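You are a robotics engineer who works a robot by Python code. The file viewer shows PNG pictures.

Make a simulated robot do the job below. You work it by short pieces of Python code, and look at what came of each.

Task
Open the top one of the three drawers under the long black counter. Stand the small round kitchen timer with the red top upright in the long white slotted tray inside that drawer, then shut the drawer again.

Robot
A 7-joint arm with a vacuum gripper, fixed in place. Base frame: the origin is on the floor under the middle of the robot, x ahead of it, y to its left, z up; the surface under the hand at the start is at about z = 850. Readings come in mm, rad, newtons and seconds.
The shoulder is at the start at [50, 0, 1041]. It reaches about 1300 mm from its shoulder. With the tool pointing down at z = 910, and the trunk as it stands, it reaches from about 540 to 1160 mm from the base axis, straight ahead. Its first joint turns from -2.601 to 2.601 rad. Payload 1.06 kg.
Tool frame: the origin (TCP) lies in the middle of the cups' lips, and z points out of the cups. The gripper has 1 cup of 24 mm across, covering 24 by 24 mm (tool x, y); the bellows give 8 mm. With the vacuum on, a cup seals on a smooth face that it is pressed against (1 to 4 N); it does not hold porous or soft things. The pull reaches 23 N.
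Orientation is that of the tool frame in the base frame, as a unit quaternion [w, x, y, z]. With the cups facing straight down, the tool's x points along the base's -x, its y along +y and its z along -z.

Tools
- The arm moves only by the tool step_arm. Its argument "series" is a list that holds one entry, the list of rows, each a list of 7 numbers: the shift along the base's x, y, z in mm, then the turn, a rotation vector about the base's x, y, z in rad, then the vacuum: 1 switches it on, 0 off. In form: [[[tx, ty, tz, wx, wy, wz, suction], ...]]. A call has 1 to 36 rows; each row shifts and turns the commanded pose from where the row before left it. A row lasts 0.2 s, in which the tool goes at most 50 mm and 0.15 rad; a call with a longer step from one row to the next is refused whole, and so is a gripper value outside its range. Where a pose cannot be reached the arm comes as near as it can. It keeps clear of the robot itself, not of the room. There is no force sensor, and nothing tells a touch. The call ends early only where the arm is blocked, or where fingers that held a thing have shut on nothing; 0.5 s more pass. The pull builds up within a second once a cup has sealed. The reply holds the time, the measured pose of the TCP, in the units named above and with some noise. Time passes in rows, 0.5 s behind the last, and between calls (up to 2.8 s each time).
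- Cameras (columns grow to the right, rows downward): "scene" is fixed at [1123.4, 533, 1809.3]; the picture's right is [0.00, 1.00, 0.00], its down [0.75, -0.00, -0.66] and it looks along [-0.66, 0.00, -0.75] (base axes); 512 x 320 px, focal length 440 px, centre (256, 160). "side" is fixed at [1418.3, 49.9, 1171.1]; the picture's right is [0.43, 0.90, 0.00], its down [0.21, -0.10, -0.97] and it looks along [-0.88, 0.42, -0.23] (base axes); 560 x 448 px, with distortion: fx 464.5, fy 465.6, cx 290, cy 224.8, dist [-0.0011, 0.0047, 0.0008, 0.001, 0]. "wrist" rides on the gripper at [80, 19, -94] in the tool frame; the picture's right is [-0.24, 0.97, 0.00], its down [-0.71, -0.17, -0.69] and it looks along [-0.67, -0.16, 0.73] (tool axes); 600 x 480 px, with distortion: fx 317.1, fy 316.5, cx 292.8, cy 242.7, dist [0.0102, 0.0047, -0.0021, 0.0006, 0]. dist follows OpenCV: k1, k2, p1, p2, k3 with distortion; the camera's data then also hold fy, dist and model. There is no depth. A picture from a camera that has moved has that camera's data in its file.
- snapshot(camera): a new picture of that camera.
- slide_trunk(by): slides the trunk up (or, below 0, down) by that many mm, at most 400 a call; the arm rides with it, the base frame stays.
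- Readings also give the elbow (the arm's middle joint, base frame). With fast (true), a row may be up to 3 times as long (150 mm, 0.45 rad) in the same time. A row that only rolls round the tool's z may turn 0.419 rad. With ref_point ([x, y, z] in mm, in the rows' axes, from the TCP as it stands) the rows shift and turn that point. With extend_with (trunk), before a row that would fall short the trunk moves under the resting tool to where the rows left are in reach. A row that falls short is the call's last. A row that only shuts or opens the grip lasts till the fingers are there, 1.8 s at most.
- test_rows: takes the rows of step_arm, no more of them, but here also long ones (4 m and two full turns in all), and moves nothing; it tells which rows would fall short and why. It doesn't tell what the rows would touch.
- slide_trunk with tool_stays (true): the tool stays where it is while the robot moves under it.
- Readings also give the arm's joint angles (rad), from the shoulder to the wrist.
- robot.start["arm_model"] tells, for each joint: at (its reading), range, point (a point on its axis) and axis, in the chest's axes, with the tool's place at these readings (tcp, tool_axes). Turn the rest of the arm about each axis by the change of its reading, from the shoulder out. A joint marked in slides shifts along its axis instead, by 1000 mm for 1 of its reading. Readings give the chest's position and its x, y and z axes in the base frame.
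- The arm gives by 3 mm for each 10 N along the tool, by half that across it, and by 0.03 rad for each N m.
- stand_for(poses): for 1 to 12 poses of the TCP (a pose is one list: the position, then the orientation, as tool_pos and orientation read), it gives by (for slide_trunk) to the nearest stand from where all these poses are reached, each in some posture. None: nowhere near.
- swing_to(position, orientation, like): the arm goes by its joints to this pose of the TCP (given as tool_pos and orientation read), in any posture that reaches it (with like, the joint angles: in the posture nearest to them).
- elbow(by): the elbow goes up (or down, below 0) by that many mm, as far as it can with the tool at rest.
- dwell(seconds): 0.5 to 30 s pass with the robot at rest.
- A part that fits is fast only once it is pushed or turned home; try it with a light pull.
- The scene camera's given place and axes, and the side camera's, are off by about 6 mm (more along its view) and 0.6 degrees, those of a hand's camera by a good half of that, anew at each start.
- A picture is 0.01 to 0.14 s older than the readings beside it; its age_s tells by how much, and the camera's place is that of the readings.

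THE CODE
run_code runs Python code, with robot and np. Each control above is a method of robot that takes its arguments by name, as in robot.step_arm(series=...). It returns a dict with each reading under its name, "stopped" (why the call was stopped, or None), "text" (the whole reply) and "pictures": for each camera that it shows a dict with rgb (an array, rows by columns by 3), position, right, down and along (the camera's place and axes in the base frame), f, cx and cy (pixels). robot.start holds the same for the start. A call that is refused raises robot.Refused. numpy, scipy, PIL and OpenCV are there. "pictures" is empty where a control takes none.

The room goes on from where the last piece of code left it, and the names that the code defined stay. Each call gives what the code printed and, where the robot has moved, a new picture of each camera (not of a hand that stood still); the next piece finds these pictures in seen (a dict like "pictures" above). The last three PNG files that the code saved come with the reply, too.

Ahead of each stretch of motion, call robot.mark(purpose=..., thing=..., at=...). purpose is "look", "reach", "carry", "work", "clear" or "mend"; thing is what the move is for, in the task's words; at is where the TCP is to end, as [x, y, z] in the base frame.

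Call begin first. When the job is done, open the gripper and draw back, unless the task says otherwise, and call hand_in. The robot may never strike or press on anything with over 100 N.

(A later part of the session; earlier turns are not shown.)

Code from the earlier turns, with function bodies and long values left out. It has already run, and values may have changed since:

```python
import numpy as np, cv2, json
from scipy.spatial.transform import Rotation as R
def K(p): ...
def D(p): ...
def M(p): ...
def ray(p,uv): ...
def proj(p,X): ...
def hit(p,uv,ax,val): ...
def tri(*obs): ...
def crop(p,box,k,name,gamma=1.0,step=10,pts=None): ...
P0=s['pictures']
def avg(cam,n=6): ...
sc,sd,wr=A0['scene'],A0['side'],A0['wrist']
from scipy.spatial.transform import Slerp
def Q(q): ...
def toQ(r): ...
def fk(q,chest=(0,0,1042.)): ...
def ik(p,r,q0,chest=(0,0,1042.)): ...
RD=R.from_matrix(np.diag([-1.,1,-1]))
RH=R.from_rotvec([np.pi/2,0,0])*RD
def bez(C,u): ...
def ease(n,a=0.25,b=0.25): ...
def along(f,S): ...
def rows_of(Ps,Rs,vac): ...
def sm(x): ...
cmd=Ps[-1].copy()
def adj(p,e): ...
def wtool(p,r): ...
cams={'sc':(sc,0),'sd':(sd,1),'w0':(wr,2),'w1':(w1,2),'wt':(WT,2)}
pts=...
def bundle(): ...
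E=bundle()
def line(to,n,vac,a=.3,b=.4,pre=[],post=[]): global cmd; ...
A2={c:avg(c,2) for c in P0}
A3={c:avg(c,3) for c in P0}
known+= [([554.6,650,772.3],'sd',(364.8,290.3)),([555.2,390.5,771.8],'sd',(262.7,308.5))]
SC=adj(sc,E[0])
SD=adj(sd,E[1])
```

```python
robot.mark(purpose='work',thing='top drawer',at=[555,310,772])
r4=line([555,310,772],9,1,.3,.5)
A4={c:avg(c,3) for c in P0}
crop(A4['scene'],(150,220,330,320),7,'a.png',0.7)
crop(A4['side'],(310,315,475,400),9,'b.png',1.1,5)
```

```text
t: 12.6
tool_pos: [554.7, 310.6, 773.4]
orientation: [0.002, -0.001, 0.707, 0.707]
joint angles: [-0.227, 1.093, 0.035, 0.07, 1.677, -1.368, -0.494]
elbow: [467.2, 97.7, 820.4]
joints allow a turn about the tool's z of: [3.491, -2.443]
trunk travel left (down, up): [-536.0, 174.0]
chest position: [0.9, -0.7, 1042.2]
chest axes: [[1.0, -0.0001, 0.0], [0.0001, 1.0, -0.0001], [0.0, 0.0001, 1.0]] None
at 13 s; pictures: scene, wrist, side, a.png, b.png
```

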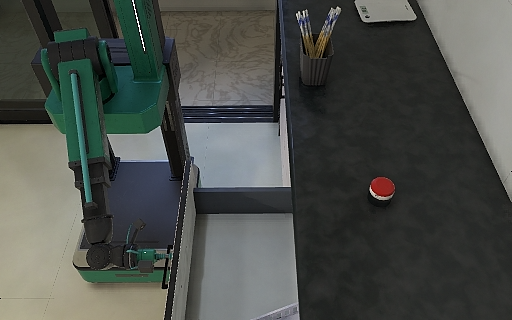

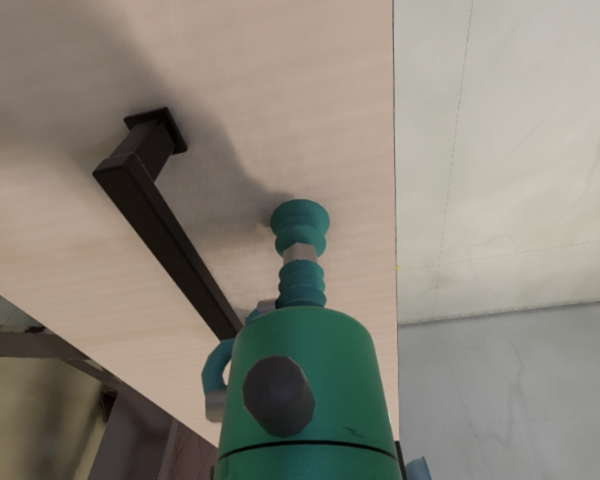

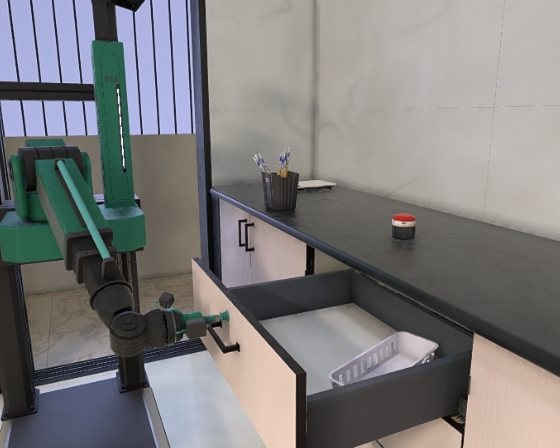

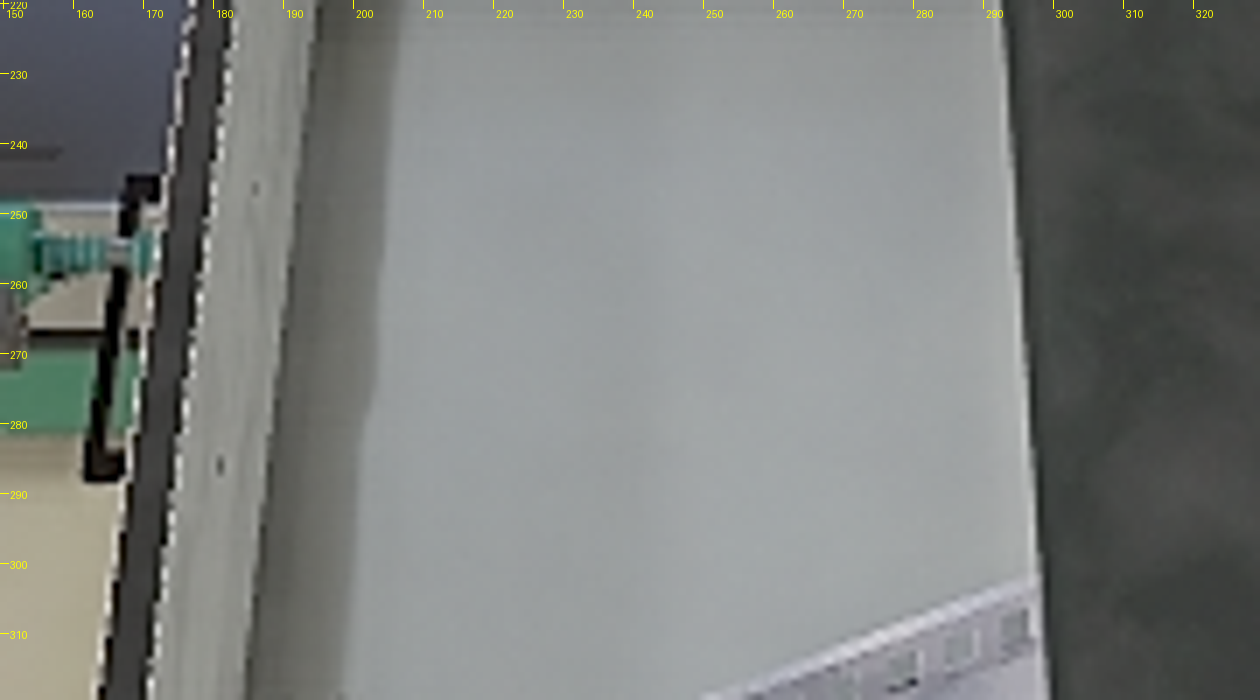

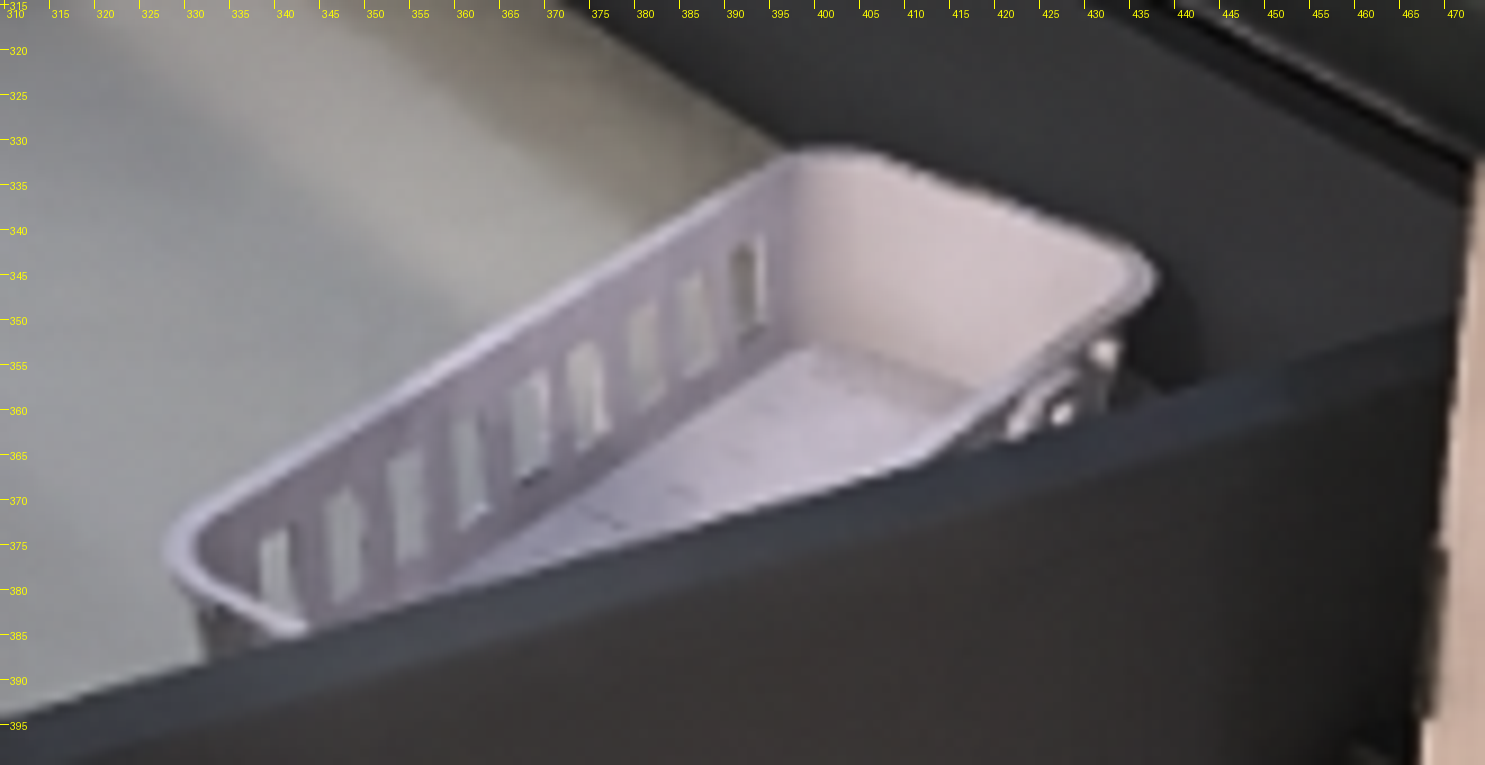

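```python
a=np.array([555,288,772.])
S=ease(23,.3,.25)
Ps=along(lambda u:bez([a,[555,270,930],[540,400,1000],[428.6,800,1040],[428.6,854,965]],u),S)
Rs=Slerp([0,1],R.concatenate([RH,RD]))(sm(np.arange(24)/19))
q=np.array(r4['joint angles'])
for p,r_ in zip(Ps,Rs):
    q=ik(p,r_,q); print(p.round(),fk(q)[2][5].round(),q.round(2))
rows=rows_of(Ps,Rs,0)
print(np.linalg.norm(np.array(rows)[:,:3],axis=1).max(),np.linalg.norm(np.array(rows)[:,3:6],axis=1).max())
t=robot.test_rows(series=[[[0,-22,0,0,0,0,0]]+rows])['text'];print(t)
assert 'every row' in t and np.linalg.norm(np.array(rows)[:,:3],axis=1).max()<50
robot.mark(purpose='clear',thing='top drawer',at=a.tolist())
line(a,3,0,pre=[[0]*7]*3)
robot.mark(purpose='reach',thing='kitchen timer',at=[428.6,854,910])
r5=robot.step_arm(series=[rows]);print(r5['text'],r5['stopped']);cmd=Ps[-1].copy()
A5={c:avg(c,3) for c in P0}
crop(A5['wrist'],(200,40,400,260),5,'a.png',0.6,10)
crop(A5['side'],(375,175,435,250),14,'b.png',0.8,5)
crop(A5['scene'],(355,150,415,215),16,'c.png',0.7,5)
```

```text
[555. 288. 772.] [555.  95. 772.] [-0.19  1.09  0.03  0.07  1.66 -1.41 -0.49]
[555. 288. 776.] [555.  95. 779.] [-0.19  1.1   0.03  0.07  1.64 -1.4  -0.48]
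[555. 287. 789.] [555.  94. 798.] [-0.18  1.13  0.03  0.06  1.61 -1.38 -0.44]
[555. 287. 810.] [555.  95. 830.] [-0.19  1.18  0.02  0.06  1.54 -1.36 -0.38]
[553. 292. 837.] [553. 102. 871.] [-0.2   1.25  0.01  0.05  1.46 -1.33 -0.29]
[551. 304. 867.] [551. 118. 918.] [-0.23  1.33  0.01  0.04  1.35 -1.29 -0.17]
[546. 326. 896.] [546. 146. 966.] [-0.29  1.42  0.    0.04  1.23 -1.25 -0.04]
[540. 355. 920.] [ 540.  184. 1009.] [-0.36  1.51  0.    0.04  1.08 -1.22  0.11]
[533. 387. 939.] [ 533.  228. 1048.] [-0.44  1.58  0.01  0.04  0.92 -1.22  0.27]
[525. 421. 955.] [ 525.  276. 1082.] [-0.53  1.64  0.02  0.05  0.76 -1.24  0.42]
[517. 457. 967.] [ 517.  329. 1112.] [-0.61  1.69  0.03  0.07  0.6  -1.28  0.56]
[509. 493. 977.] [ 509.  383. 1136.] [-0.7   1.73  0.05  0.08  0.46 -1.34  0.68]
[500. 529. 985.] [ 500.  439. 1156.] [-0.77  1.75  0.06  0.1   0.34 -1.41  0.78]
[492. 566. 991.] [ 492.  496. 1171.] [-0.84  1.76  0.08  0.12  0.24 -1.48  0.86]
[483. 603. 996.] [ 483.  552. 1182.] [-0.91  1.77  0.1   0.14  0.16 -1.55  0.92]
[ 474.  640. 1000.] [ 474.  606. 1190.] [-0.96  1.77  0.12  0.15  0.1  -1.62  0.97]
[ 465.  677. 1001.] [ 465.  657. 1193.] [-1.01  1.76  0.14  0.17  0.06 -1.67  1.02]
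[ 456.  715. 1001.] [ 456.  705. 1194.] [-1.05  1.76  0.16  0.19  0.02 -1.71  1.05]
[448. 752. 999.] [ 448.  749. 1192.] [-1.08  1.75  0.17  0.21  0.01 -1.73  1.08]
[440. 787. 995.] [ 440.  787. 1188.] [-1.11  1.74  0.19  0.22 -0.   -1.74  1.11]
[434. 817. 988.] [ 434.  817. 1181.] [-1.13  1.72  0.2   0.23 -0.   -1.72  1.13]
[430. 839. 978.] [ 430.  838. 1171.] [-1.15  1.71  0.21  0.24 -0.   -1.71  1.15]
[429. 851. 969.] [ 429.  851. 1162.] [-1.15  1.7   0.21  0.25 -0.   -1.7   1.15]
[429. 854. 965.] [ 429.  854. 1158.] [-1.15  1.69  0.21  0.25 -0.   -1.69  1.15]
38.3442711697719 0.12389573010585199
every row is in reach
t: 14.7
tool_pos: [554.8, 287.3, 772.7]
orientation: [0.002, -0.001, 0.707, 0.707]
joint angles: [-0.185, 1.087, 0.031, 0.066, 1.658, -1.407, -0.496]
elbow: [468.5, 76.5, 817.0]
joints allow a turn about the tool's z of: [3.491, -2.443]
trunk travel left (down, up): [-536.0, 174.0]
chest position: [0.9, -0.6, 1042.2]
chest axes: [[1.0, 0.0001, 0.0], [-0.0001, 1.0, -0.0001], [0.0, 0.0001, 1.0]] None
t: 19.7
tool_pos: [428.3, 855.1, 963.0]
orientation: [0.001, -0.001, 1.0, 0.002]
joint angles: [-1.154, 1.693, 0.216, 0.246, 0.002, -1.691, 1.15]
elbow: [390.2, 764.2, 1145.1]
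joints allow a turn about the tool's z of: [1.745, -4.014]
trunk travel left (down, up): [-536.0, 174.0]
chest position: [0.8, -0.5, 1042.2]
chest axes: [[1.0, 0.0, 0.0001], [0.0, 1.0, -0.0002], [-0.0001, 0.0002, 1.0]] None
at 20 s; pictures: scene, wrist, side, a.png, b.png, c.png
```

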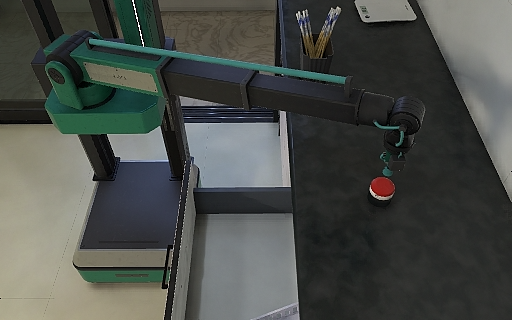

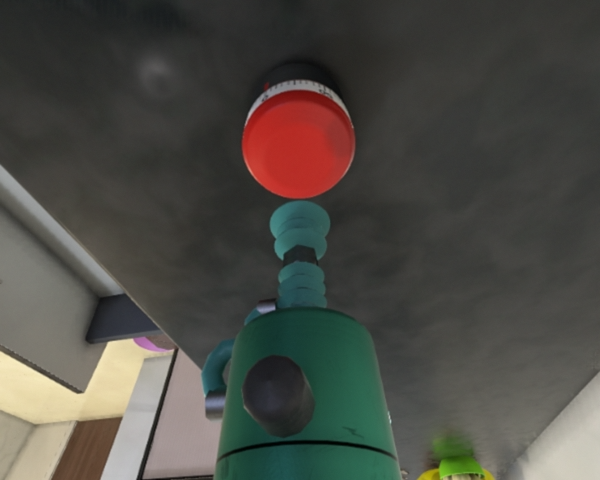

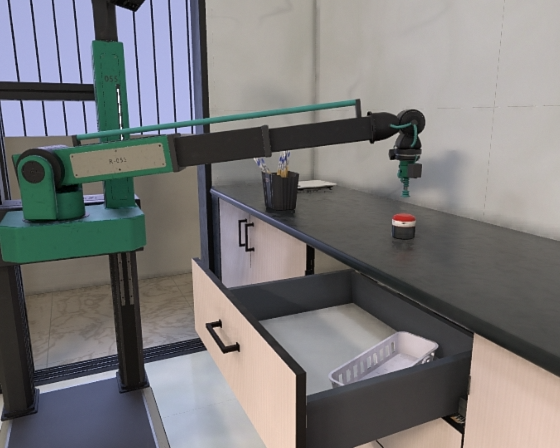

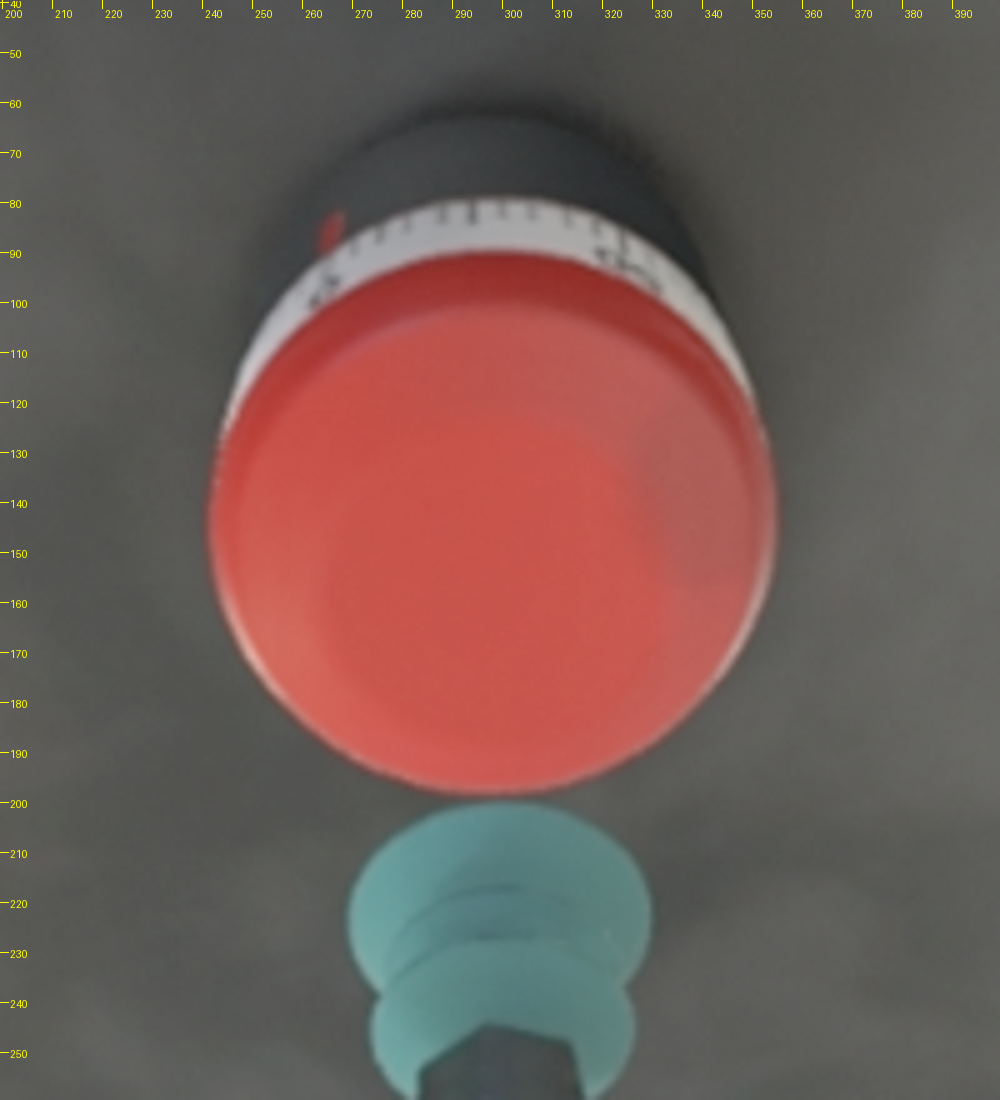

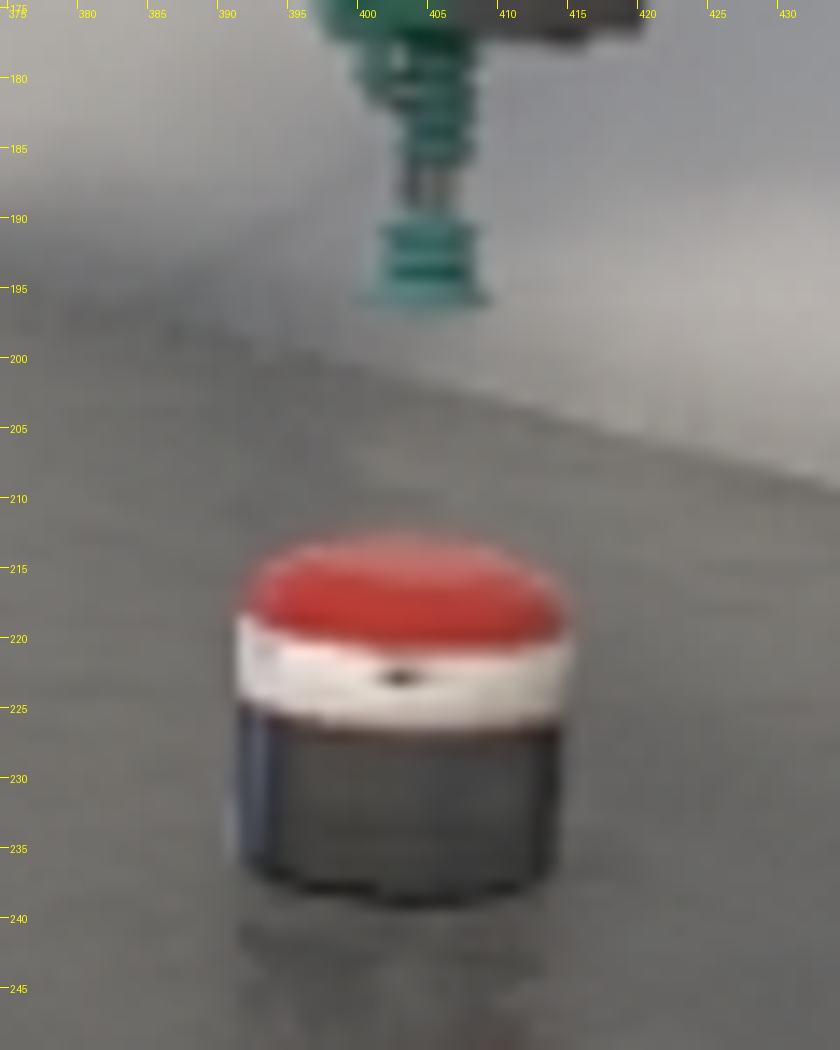

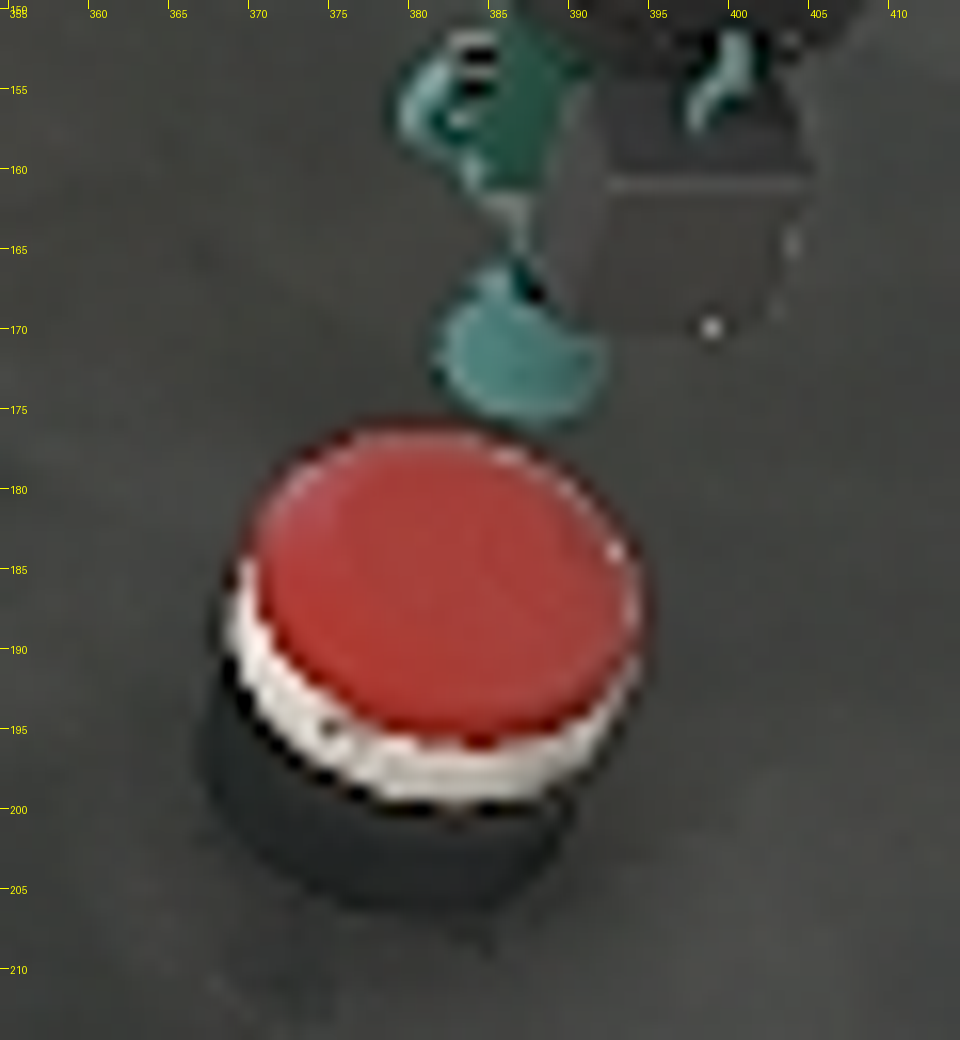

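```python
w5=A5['wrist'];print(w5['position'],w5['along'])
cams['w5']=(w5,2)
T5=[428.5,854.3,964.3]
known+=[(T5,'sd',(404.7,196)),(T5,'sc',(387,172))]
pts['timer'][2].append(('w5',(298.5,158)))
E=bundle()
SC=adj(sc,E[0]);SD=adj(sd,E[1]);W5=adj(w5,E[2])
for z in (909,911,913): print(z,[hit(W5,u,2,z).round(1) for u in [(298.5,124),(298.5,190),(263,158),(334,158)]])
a_=np.linspace(0,2*np.pi,40)
def circ(c,r): return np.c_[c[0]+r*np.cos(a_),c[1]+r*np.sin(a_),c[2]+0*a_]
CC=np.r_[circ([428.5,853.5,911],18),circ([428.5,853.5,850],29),circ([428.5,853.5,900],30.5)]
crop(w5,(200,40,400,260),5,'a.png',0.6,10,proj(W5,CC))
crop(A5['side'],(375,175,435,250),14,'b.png',0.8,5,proj(SD,CC))
```

```text
[ 349.   873.8 1056.8] [ 0.6651 -0.1574 -0.73  ]
cost 10.00693793047964 50 1.095542439978317
[[-0.7 -0.8 -5.   3.2  4.5 -4. ]
 [-2.   0.6  3.3 -0.9  0.2  2.7]
 [-2.6  1.6 -4.1  1.1 -1.1  1.4]]
face [649.99755419   2.19522177] [0.8790674  3.73359584]
timer [426.5 855.7 910.5] [1.  0.8 1.1]
ha_top [502.1 618.1 740. ] [0.8 1.  0.8]
ha_bot [502.1 618.  730.8] [0.8 1.  0.9]
hb_bot [626.4 619.1 730.7] [1.5 1.3 1. ]
pa1 [500.3 649.9 742.1] [0.9 1.  0.7]
pa2 [514.3 649.8 742.1] [1.  0.9 0.8]
pb1 [615.9 650.2 742.1] [1.3 0.9 0.7]
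h2a [503.7 621.3 525.4] [2.5 1.7 2.4]
h2b [622.4 622.3 525.3] [2.2 1.8 2.4]
h2pb2 [630.  650.1 533.4] [1.4 1.  1.5]
br [877.8 650.7 608.9] [1.7 1.5 1.4]
bl [253.7 649.3 609. ] [3.4 1.5 1.4]
g1 [540.4 650.1 609.1] [1.3 1.  1.5]
g2 [804.5 650.6 608.9] [4.3 1.4 1.6]
j [877.8 650.7 416.5] [1.8 1.5 2.5]
bl2 [253.7 649.3 416.6] [3.4 1.5 2.5]
909 [array([409.4, 860. , 909. ]), array([446.4, 851.7, 909. ]), array([422.6, 837.9, 909. ]), array([431.3, 874.1, 909. ])]
911 [array([408.5, 860.1, 911. ]), array([445.1, 851.9, 911. ]), array([421.6, 838.4, 911. ]), array([430.2, 874.1, 911. ])]
913 [array([407.7, 860.3, 913. ]), array([443.7, 852.2, 913. ]), array([420.6, 838.8, 913. ]), array([429.1, 874.1, 913. ])]
at 20 s; pictures: a.png, b.png
```

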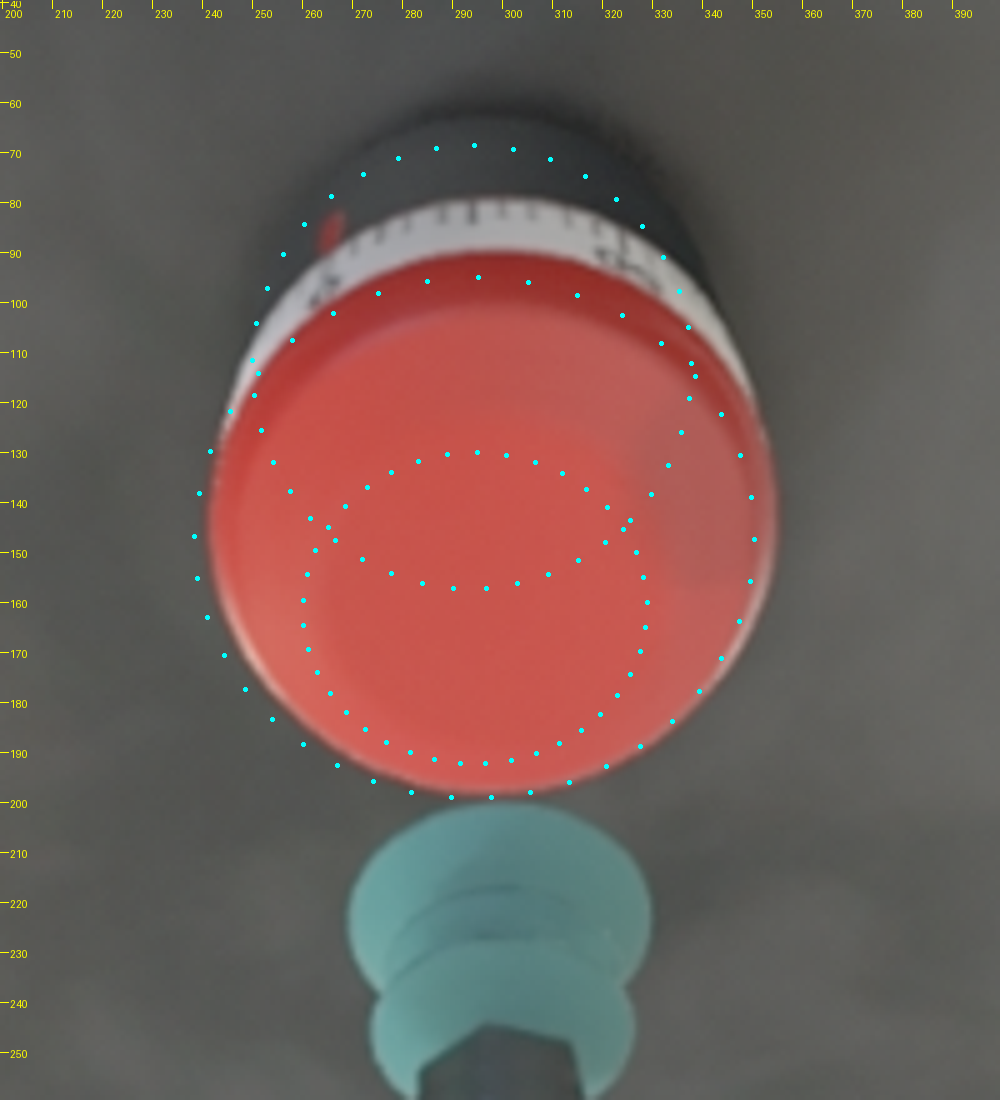

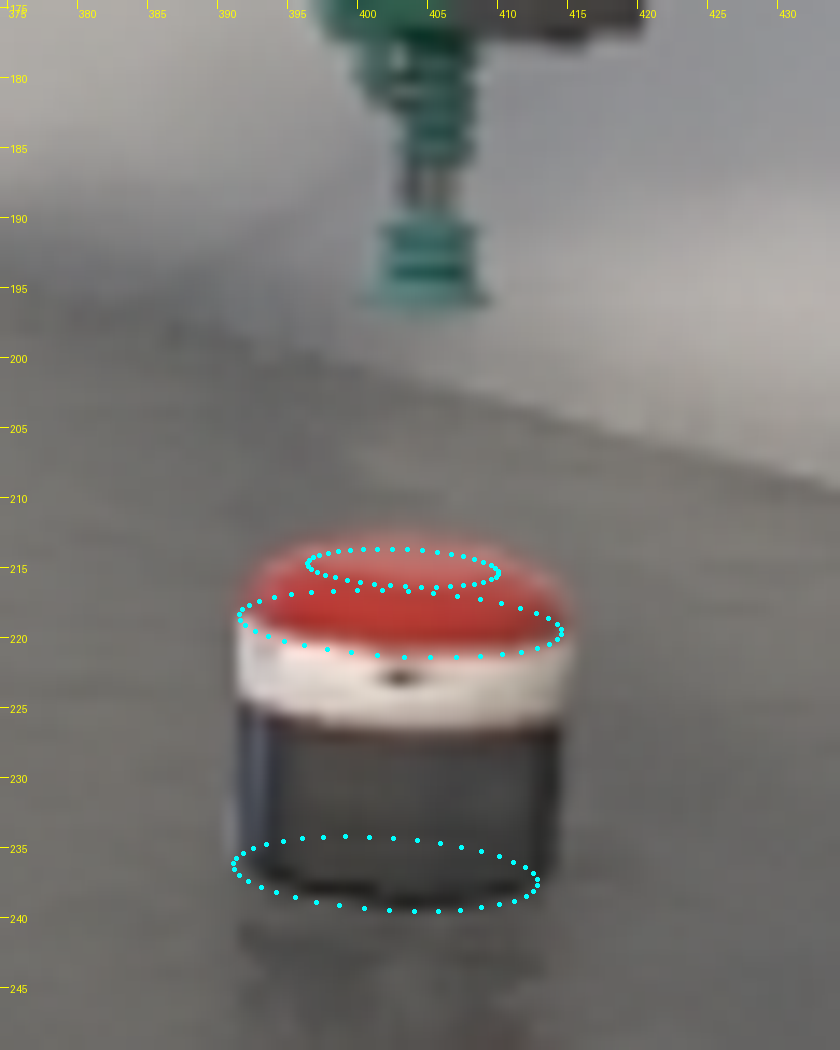

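```python
robot.mark(purpose='reach',thing='kitchen timer',at=[426,855.5,908.5])
r6=line([426,855.5,908.5],7,1,.2,.7)
A6={c:avg(c,2) for c in P0}
crop(A6['wrist'],(190,100,410,320),5,'a.png',0.6,10)
crop(A6['side'],(375,175,435,250),14,'b.png',0.8,5)
for z in (680,684,688):
    print(z,[hit(SC,u,2,z).round(1) for u in [(250,318.8),(297,302)]],[hit(SD,u,2,z).round(1) for u in [(331,371),(396,332),(408,331.5),(434,341.5),(437.5,348),(414,365),(329,379),(341,385.5)]])
```

```text
t: 21.3
tool_pos: [425.1, 855.3, 912.1]
orientation: [0.001, -0.001, 1.0, 0.002]
joint angles: [-1.157, 1.639, 0.215, 0.243, 0.002, -1.635, 1.155]
elbow: [384.8, 763.4, 1099.1]
joints allow a turn about the tool's z of: [1.745, -4.014]
trunk travel left (down, up): [-536.0, 174.0]
chest position: [0.6, -1.1, 1042.4]
chest axes: [[1.0, 0.0001, 0.0003], [-0.0001, 1.0, 0.0005], [-0.0003, -0.0005, 1.0]] None
680 [array([687.9, 510.1, 680. ]), array([643.1, 635. , 680. ])] [array([696.7, 478.1, 680. ]), array([611.9, 702.6, 680. ]), array([621.6, 729.8, 680. ]), array([686. , 750.5, 680. ]), array([712.6, 736.4, 680. ]), array([747.7, 642.7, 680. ]), array([720.1, 460.1, 680. ]), array([748.9, 469.4, 680. ])]
684 [array([689.5, 510.2, 684. ]), array([644.8, 634.7, 684. ])] [array([702.6, 474.6, 684. ]), array([618.5, 697.2, 684. ]), array([628.1, 724.3, 684. ]), array([691.9, 744.8, 684. ]), array([718.3, 730.8, 684. ]), array([753.1, 637.8, 684. ]), array([725.8, 456.7, 684. ]), array([754.3, 466. , 684. ])]
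688 [array([691. , 510.3, 688. ]), array([646.6, 634.3, 688. ])] [array([708.4, 471.1, 688. ]), array([625. , 691.9, 688. ]), array([634.6, 718.7, 688. ]), array([697.9, 739. , 688. ]), array([724.1, 725.1, 688. ]), array([758.6, 633. , 688. ]), array([731.5, 453.4, 688. ]), array([759.7, 462.6, 688. ])]
at 21 s; pictures: scene, wrist, side, a.png, b.png
```

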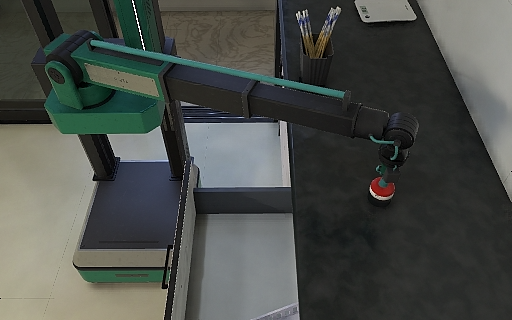

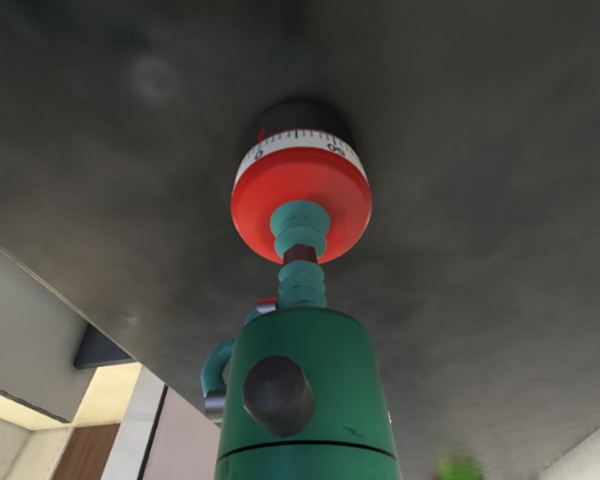

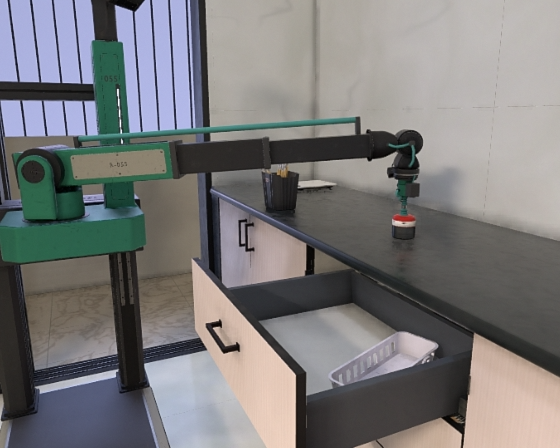

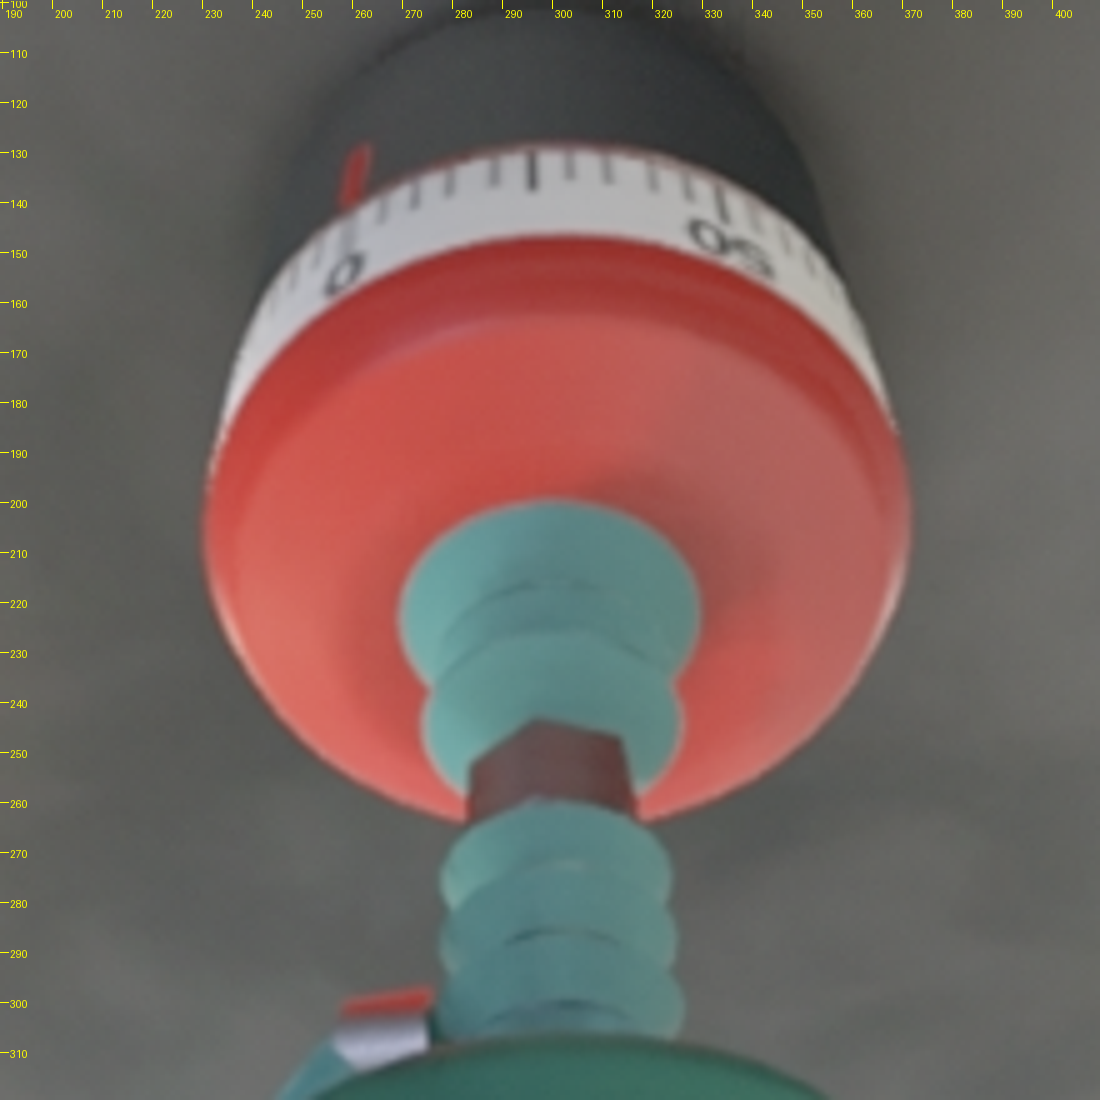

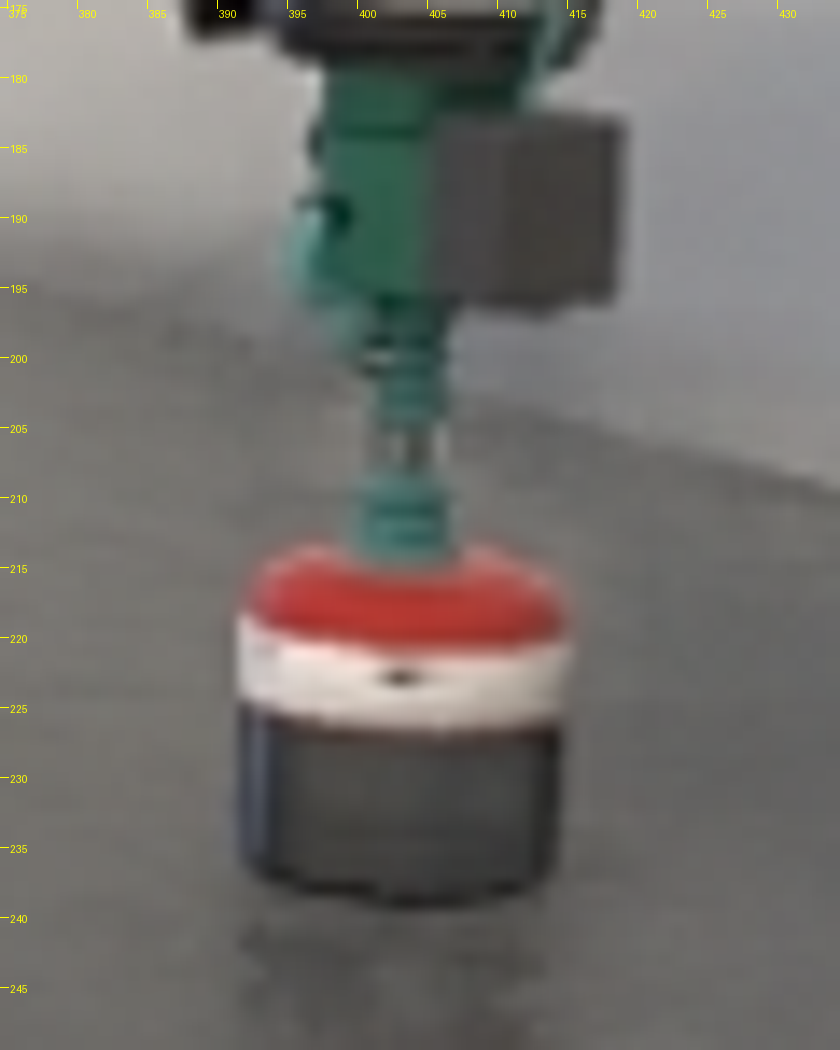

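```python
S=ease(25,.3,.3)
Ps=along(lambda u:bez([cmd,[426,855.5,1030],[680,600,1020],[729,535,1030],[729,550,800]],u),S)
print(Ps.round())
rows=rows_of(Ps,[RD]*len(Ps),1)
t=robot.test_rows(series=[rows+[[0,0,-50,0,0,0,1]]*2])['text'];print(t)
ok=all(p[2]>935 or p[1]<572 for p in Ps[5:]);print(ok)
assert 'every row' in t and ok
robot.mark(purpose='carry',thing='kitchen timer',at=[729,550,702])
r7=robot.step_arm(series=[[[0,0,0,0,0,0,1]]*2+rows]);print(r7['text'],r7['stopped']);cmd=Ps[-1].copy()
A7={c:avg(c,3) for c in P0}
crop(A7['wrist'],(140,0,560,300),3,'a.png',0.8,20)
crop(A7['side'],(310,270,475,400),8,'b.png',0.9,5)
crop(A7['scene'],(220,240,320,320),12,'c.png',0.7,5)
```

```text
[[ 426.  856.  908.]
 [ 426.  855.  912.]
 [ 427.  854.  921.]
 [ 431.  850.  936.]
 [ 441.  841.  952.]
 [ 455.  826.  966.]
 [ 473.  807.  978.]
 [ 494.  787.  988.]
 [ 515.  765.  995.]
 [ 536.  743. 1000.]
 [ 558.  721. 1004.]
 [ 580.  698. 1006.]
 [ 601.  676. 1005.]
 [ 623.  653. 1003.]
 [ 644.  631.  998.]
 [ 665.  609.  990.]
 [ 685.  589.  977.]
 [ 702.  571.  957.]
 [ 714.  559.  931.]
 [ 722.  552.  903.]
 [ 726.  549.  875.]
 [ 728.  548.  849.]
 [ 729.  549.  829.]
 [ 729.  549.  813.]
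 [ 729.  550.  803.]
 [ 729.  550.  800.]]
every row is in reach
True
t: 27.2
tool_pos: [729.2, 550.6, 800.0]
orientation: [0.001, -0.001, 1.0, 0.001]
joint angles: [-0.679, 1.515, 0.185, 0.209, 0.002, -1.515, 0.677]
elbow: [653.6, 485.2, 997.1]
joints allow a turn about the tool's z of: [2.269, -3.665]
trunk travel left (down, up): [-536.0, 174.0]
chest position: [1.0, -0.5, 1042.2]
chest axes: [[1.0, 0.0, -0.0001], [0.0, 1.0, -0.0002], [0.0001, 0.0002, 1.0]] None
at 27 s; pictures: scene, wrist, side, a.png, b.png, c.png
```

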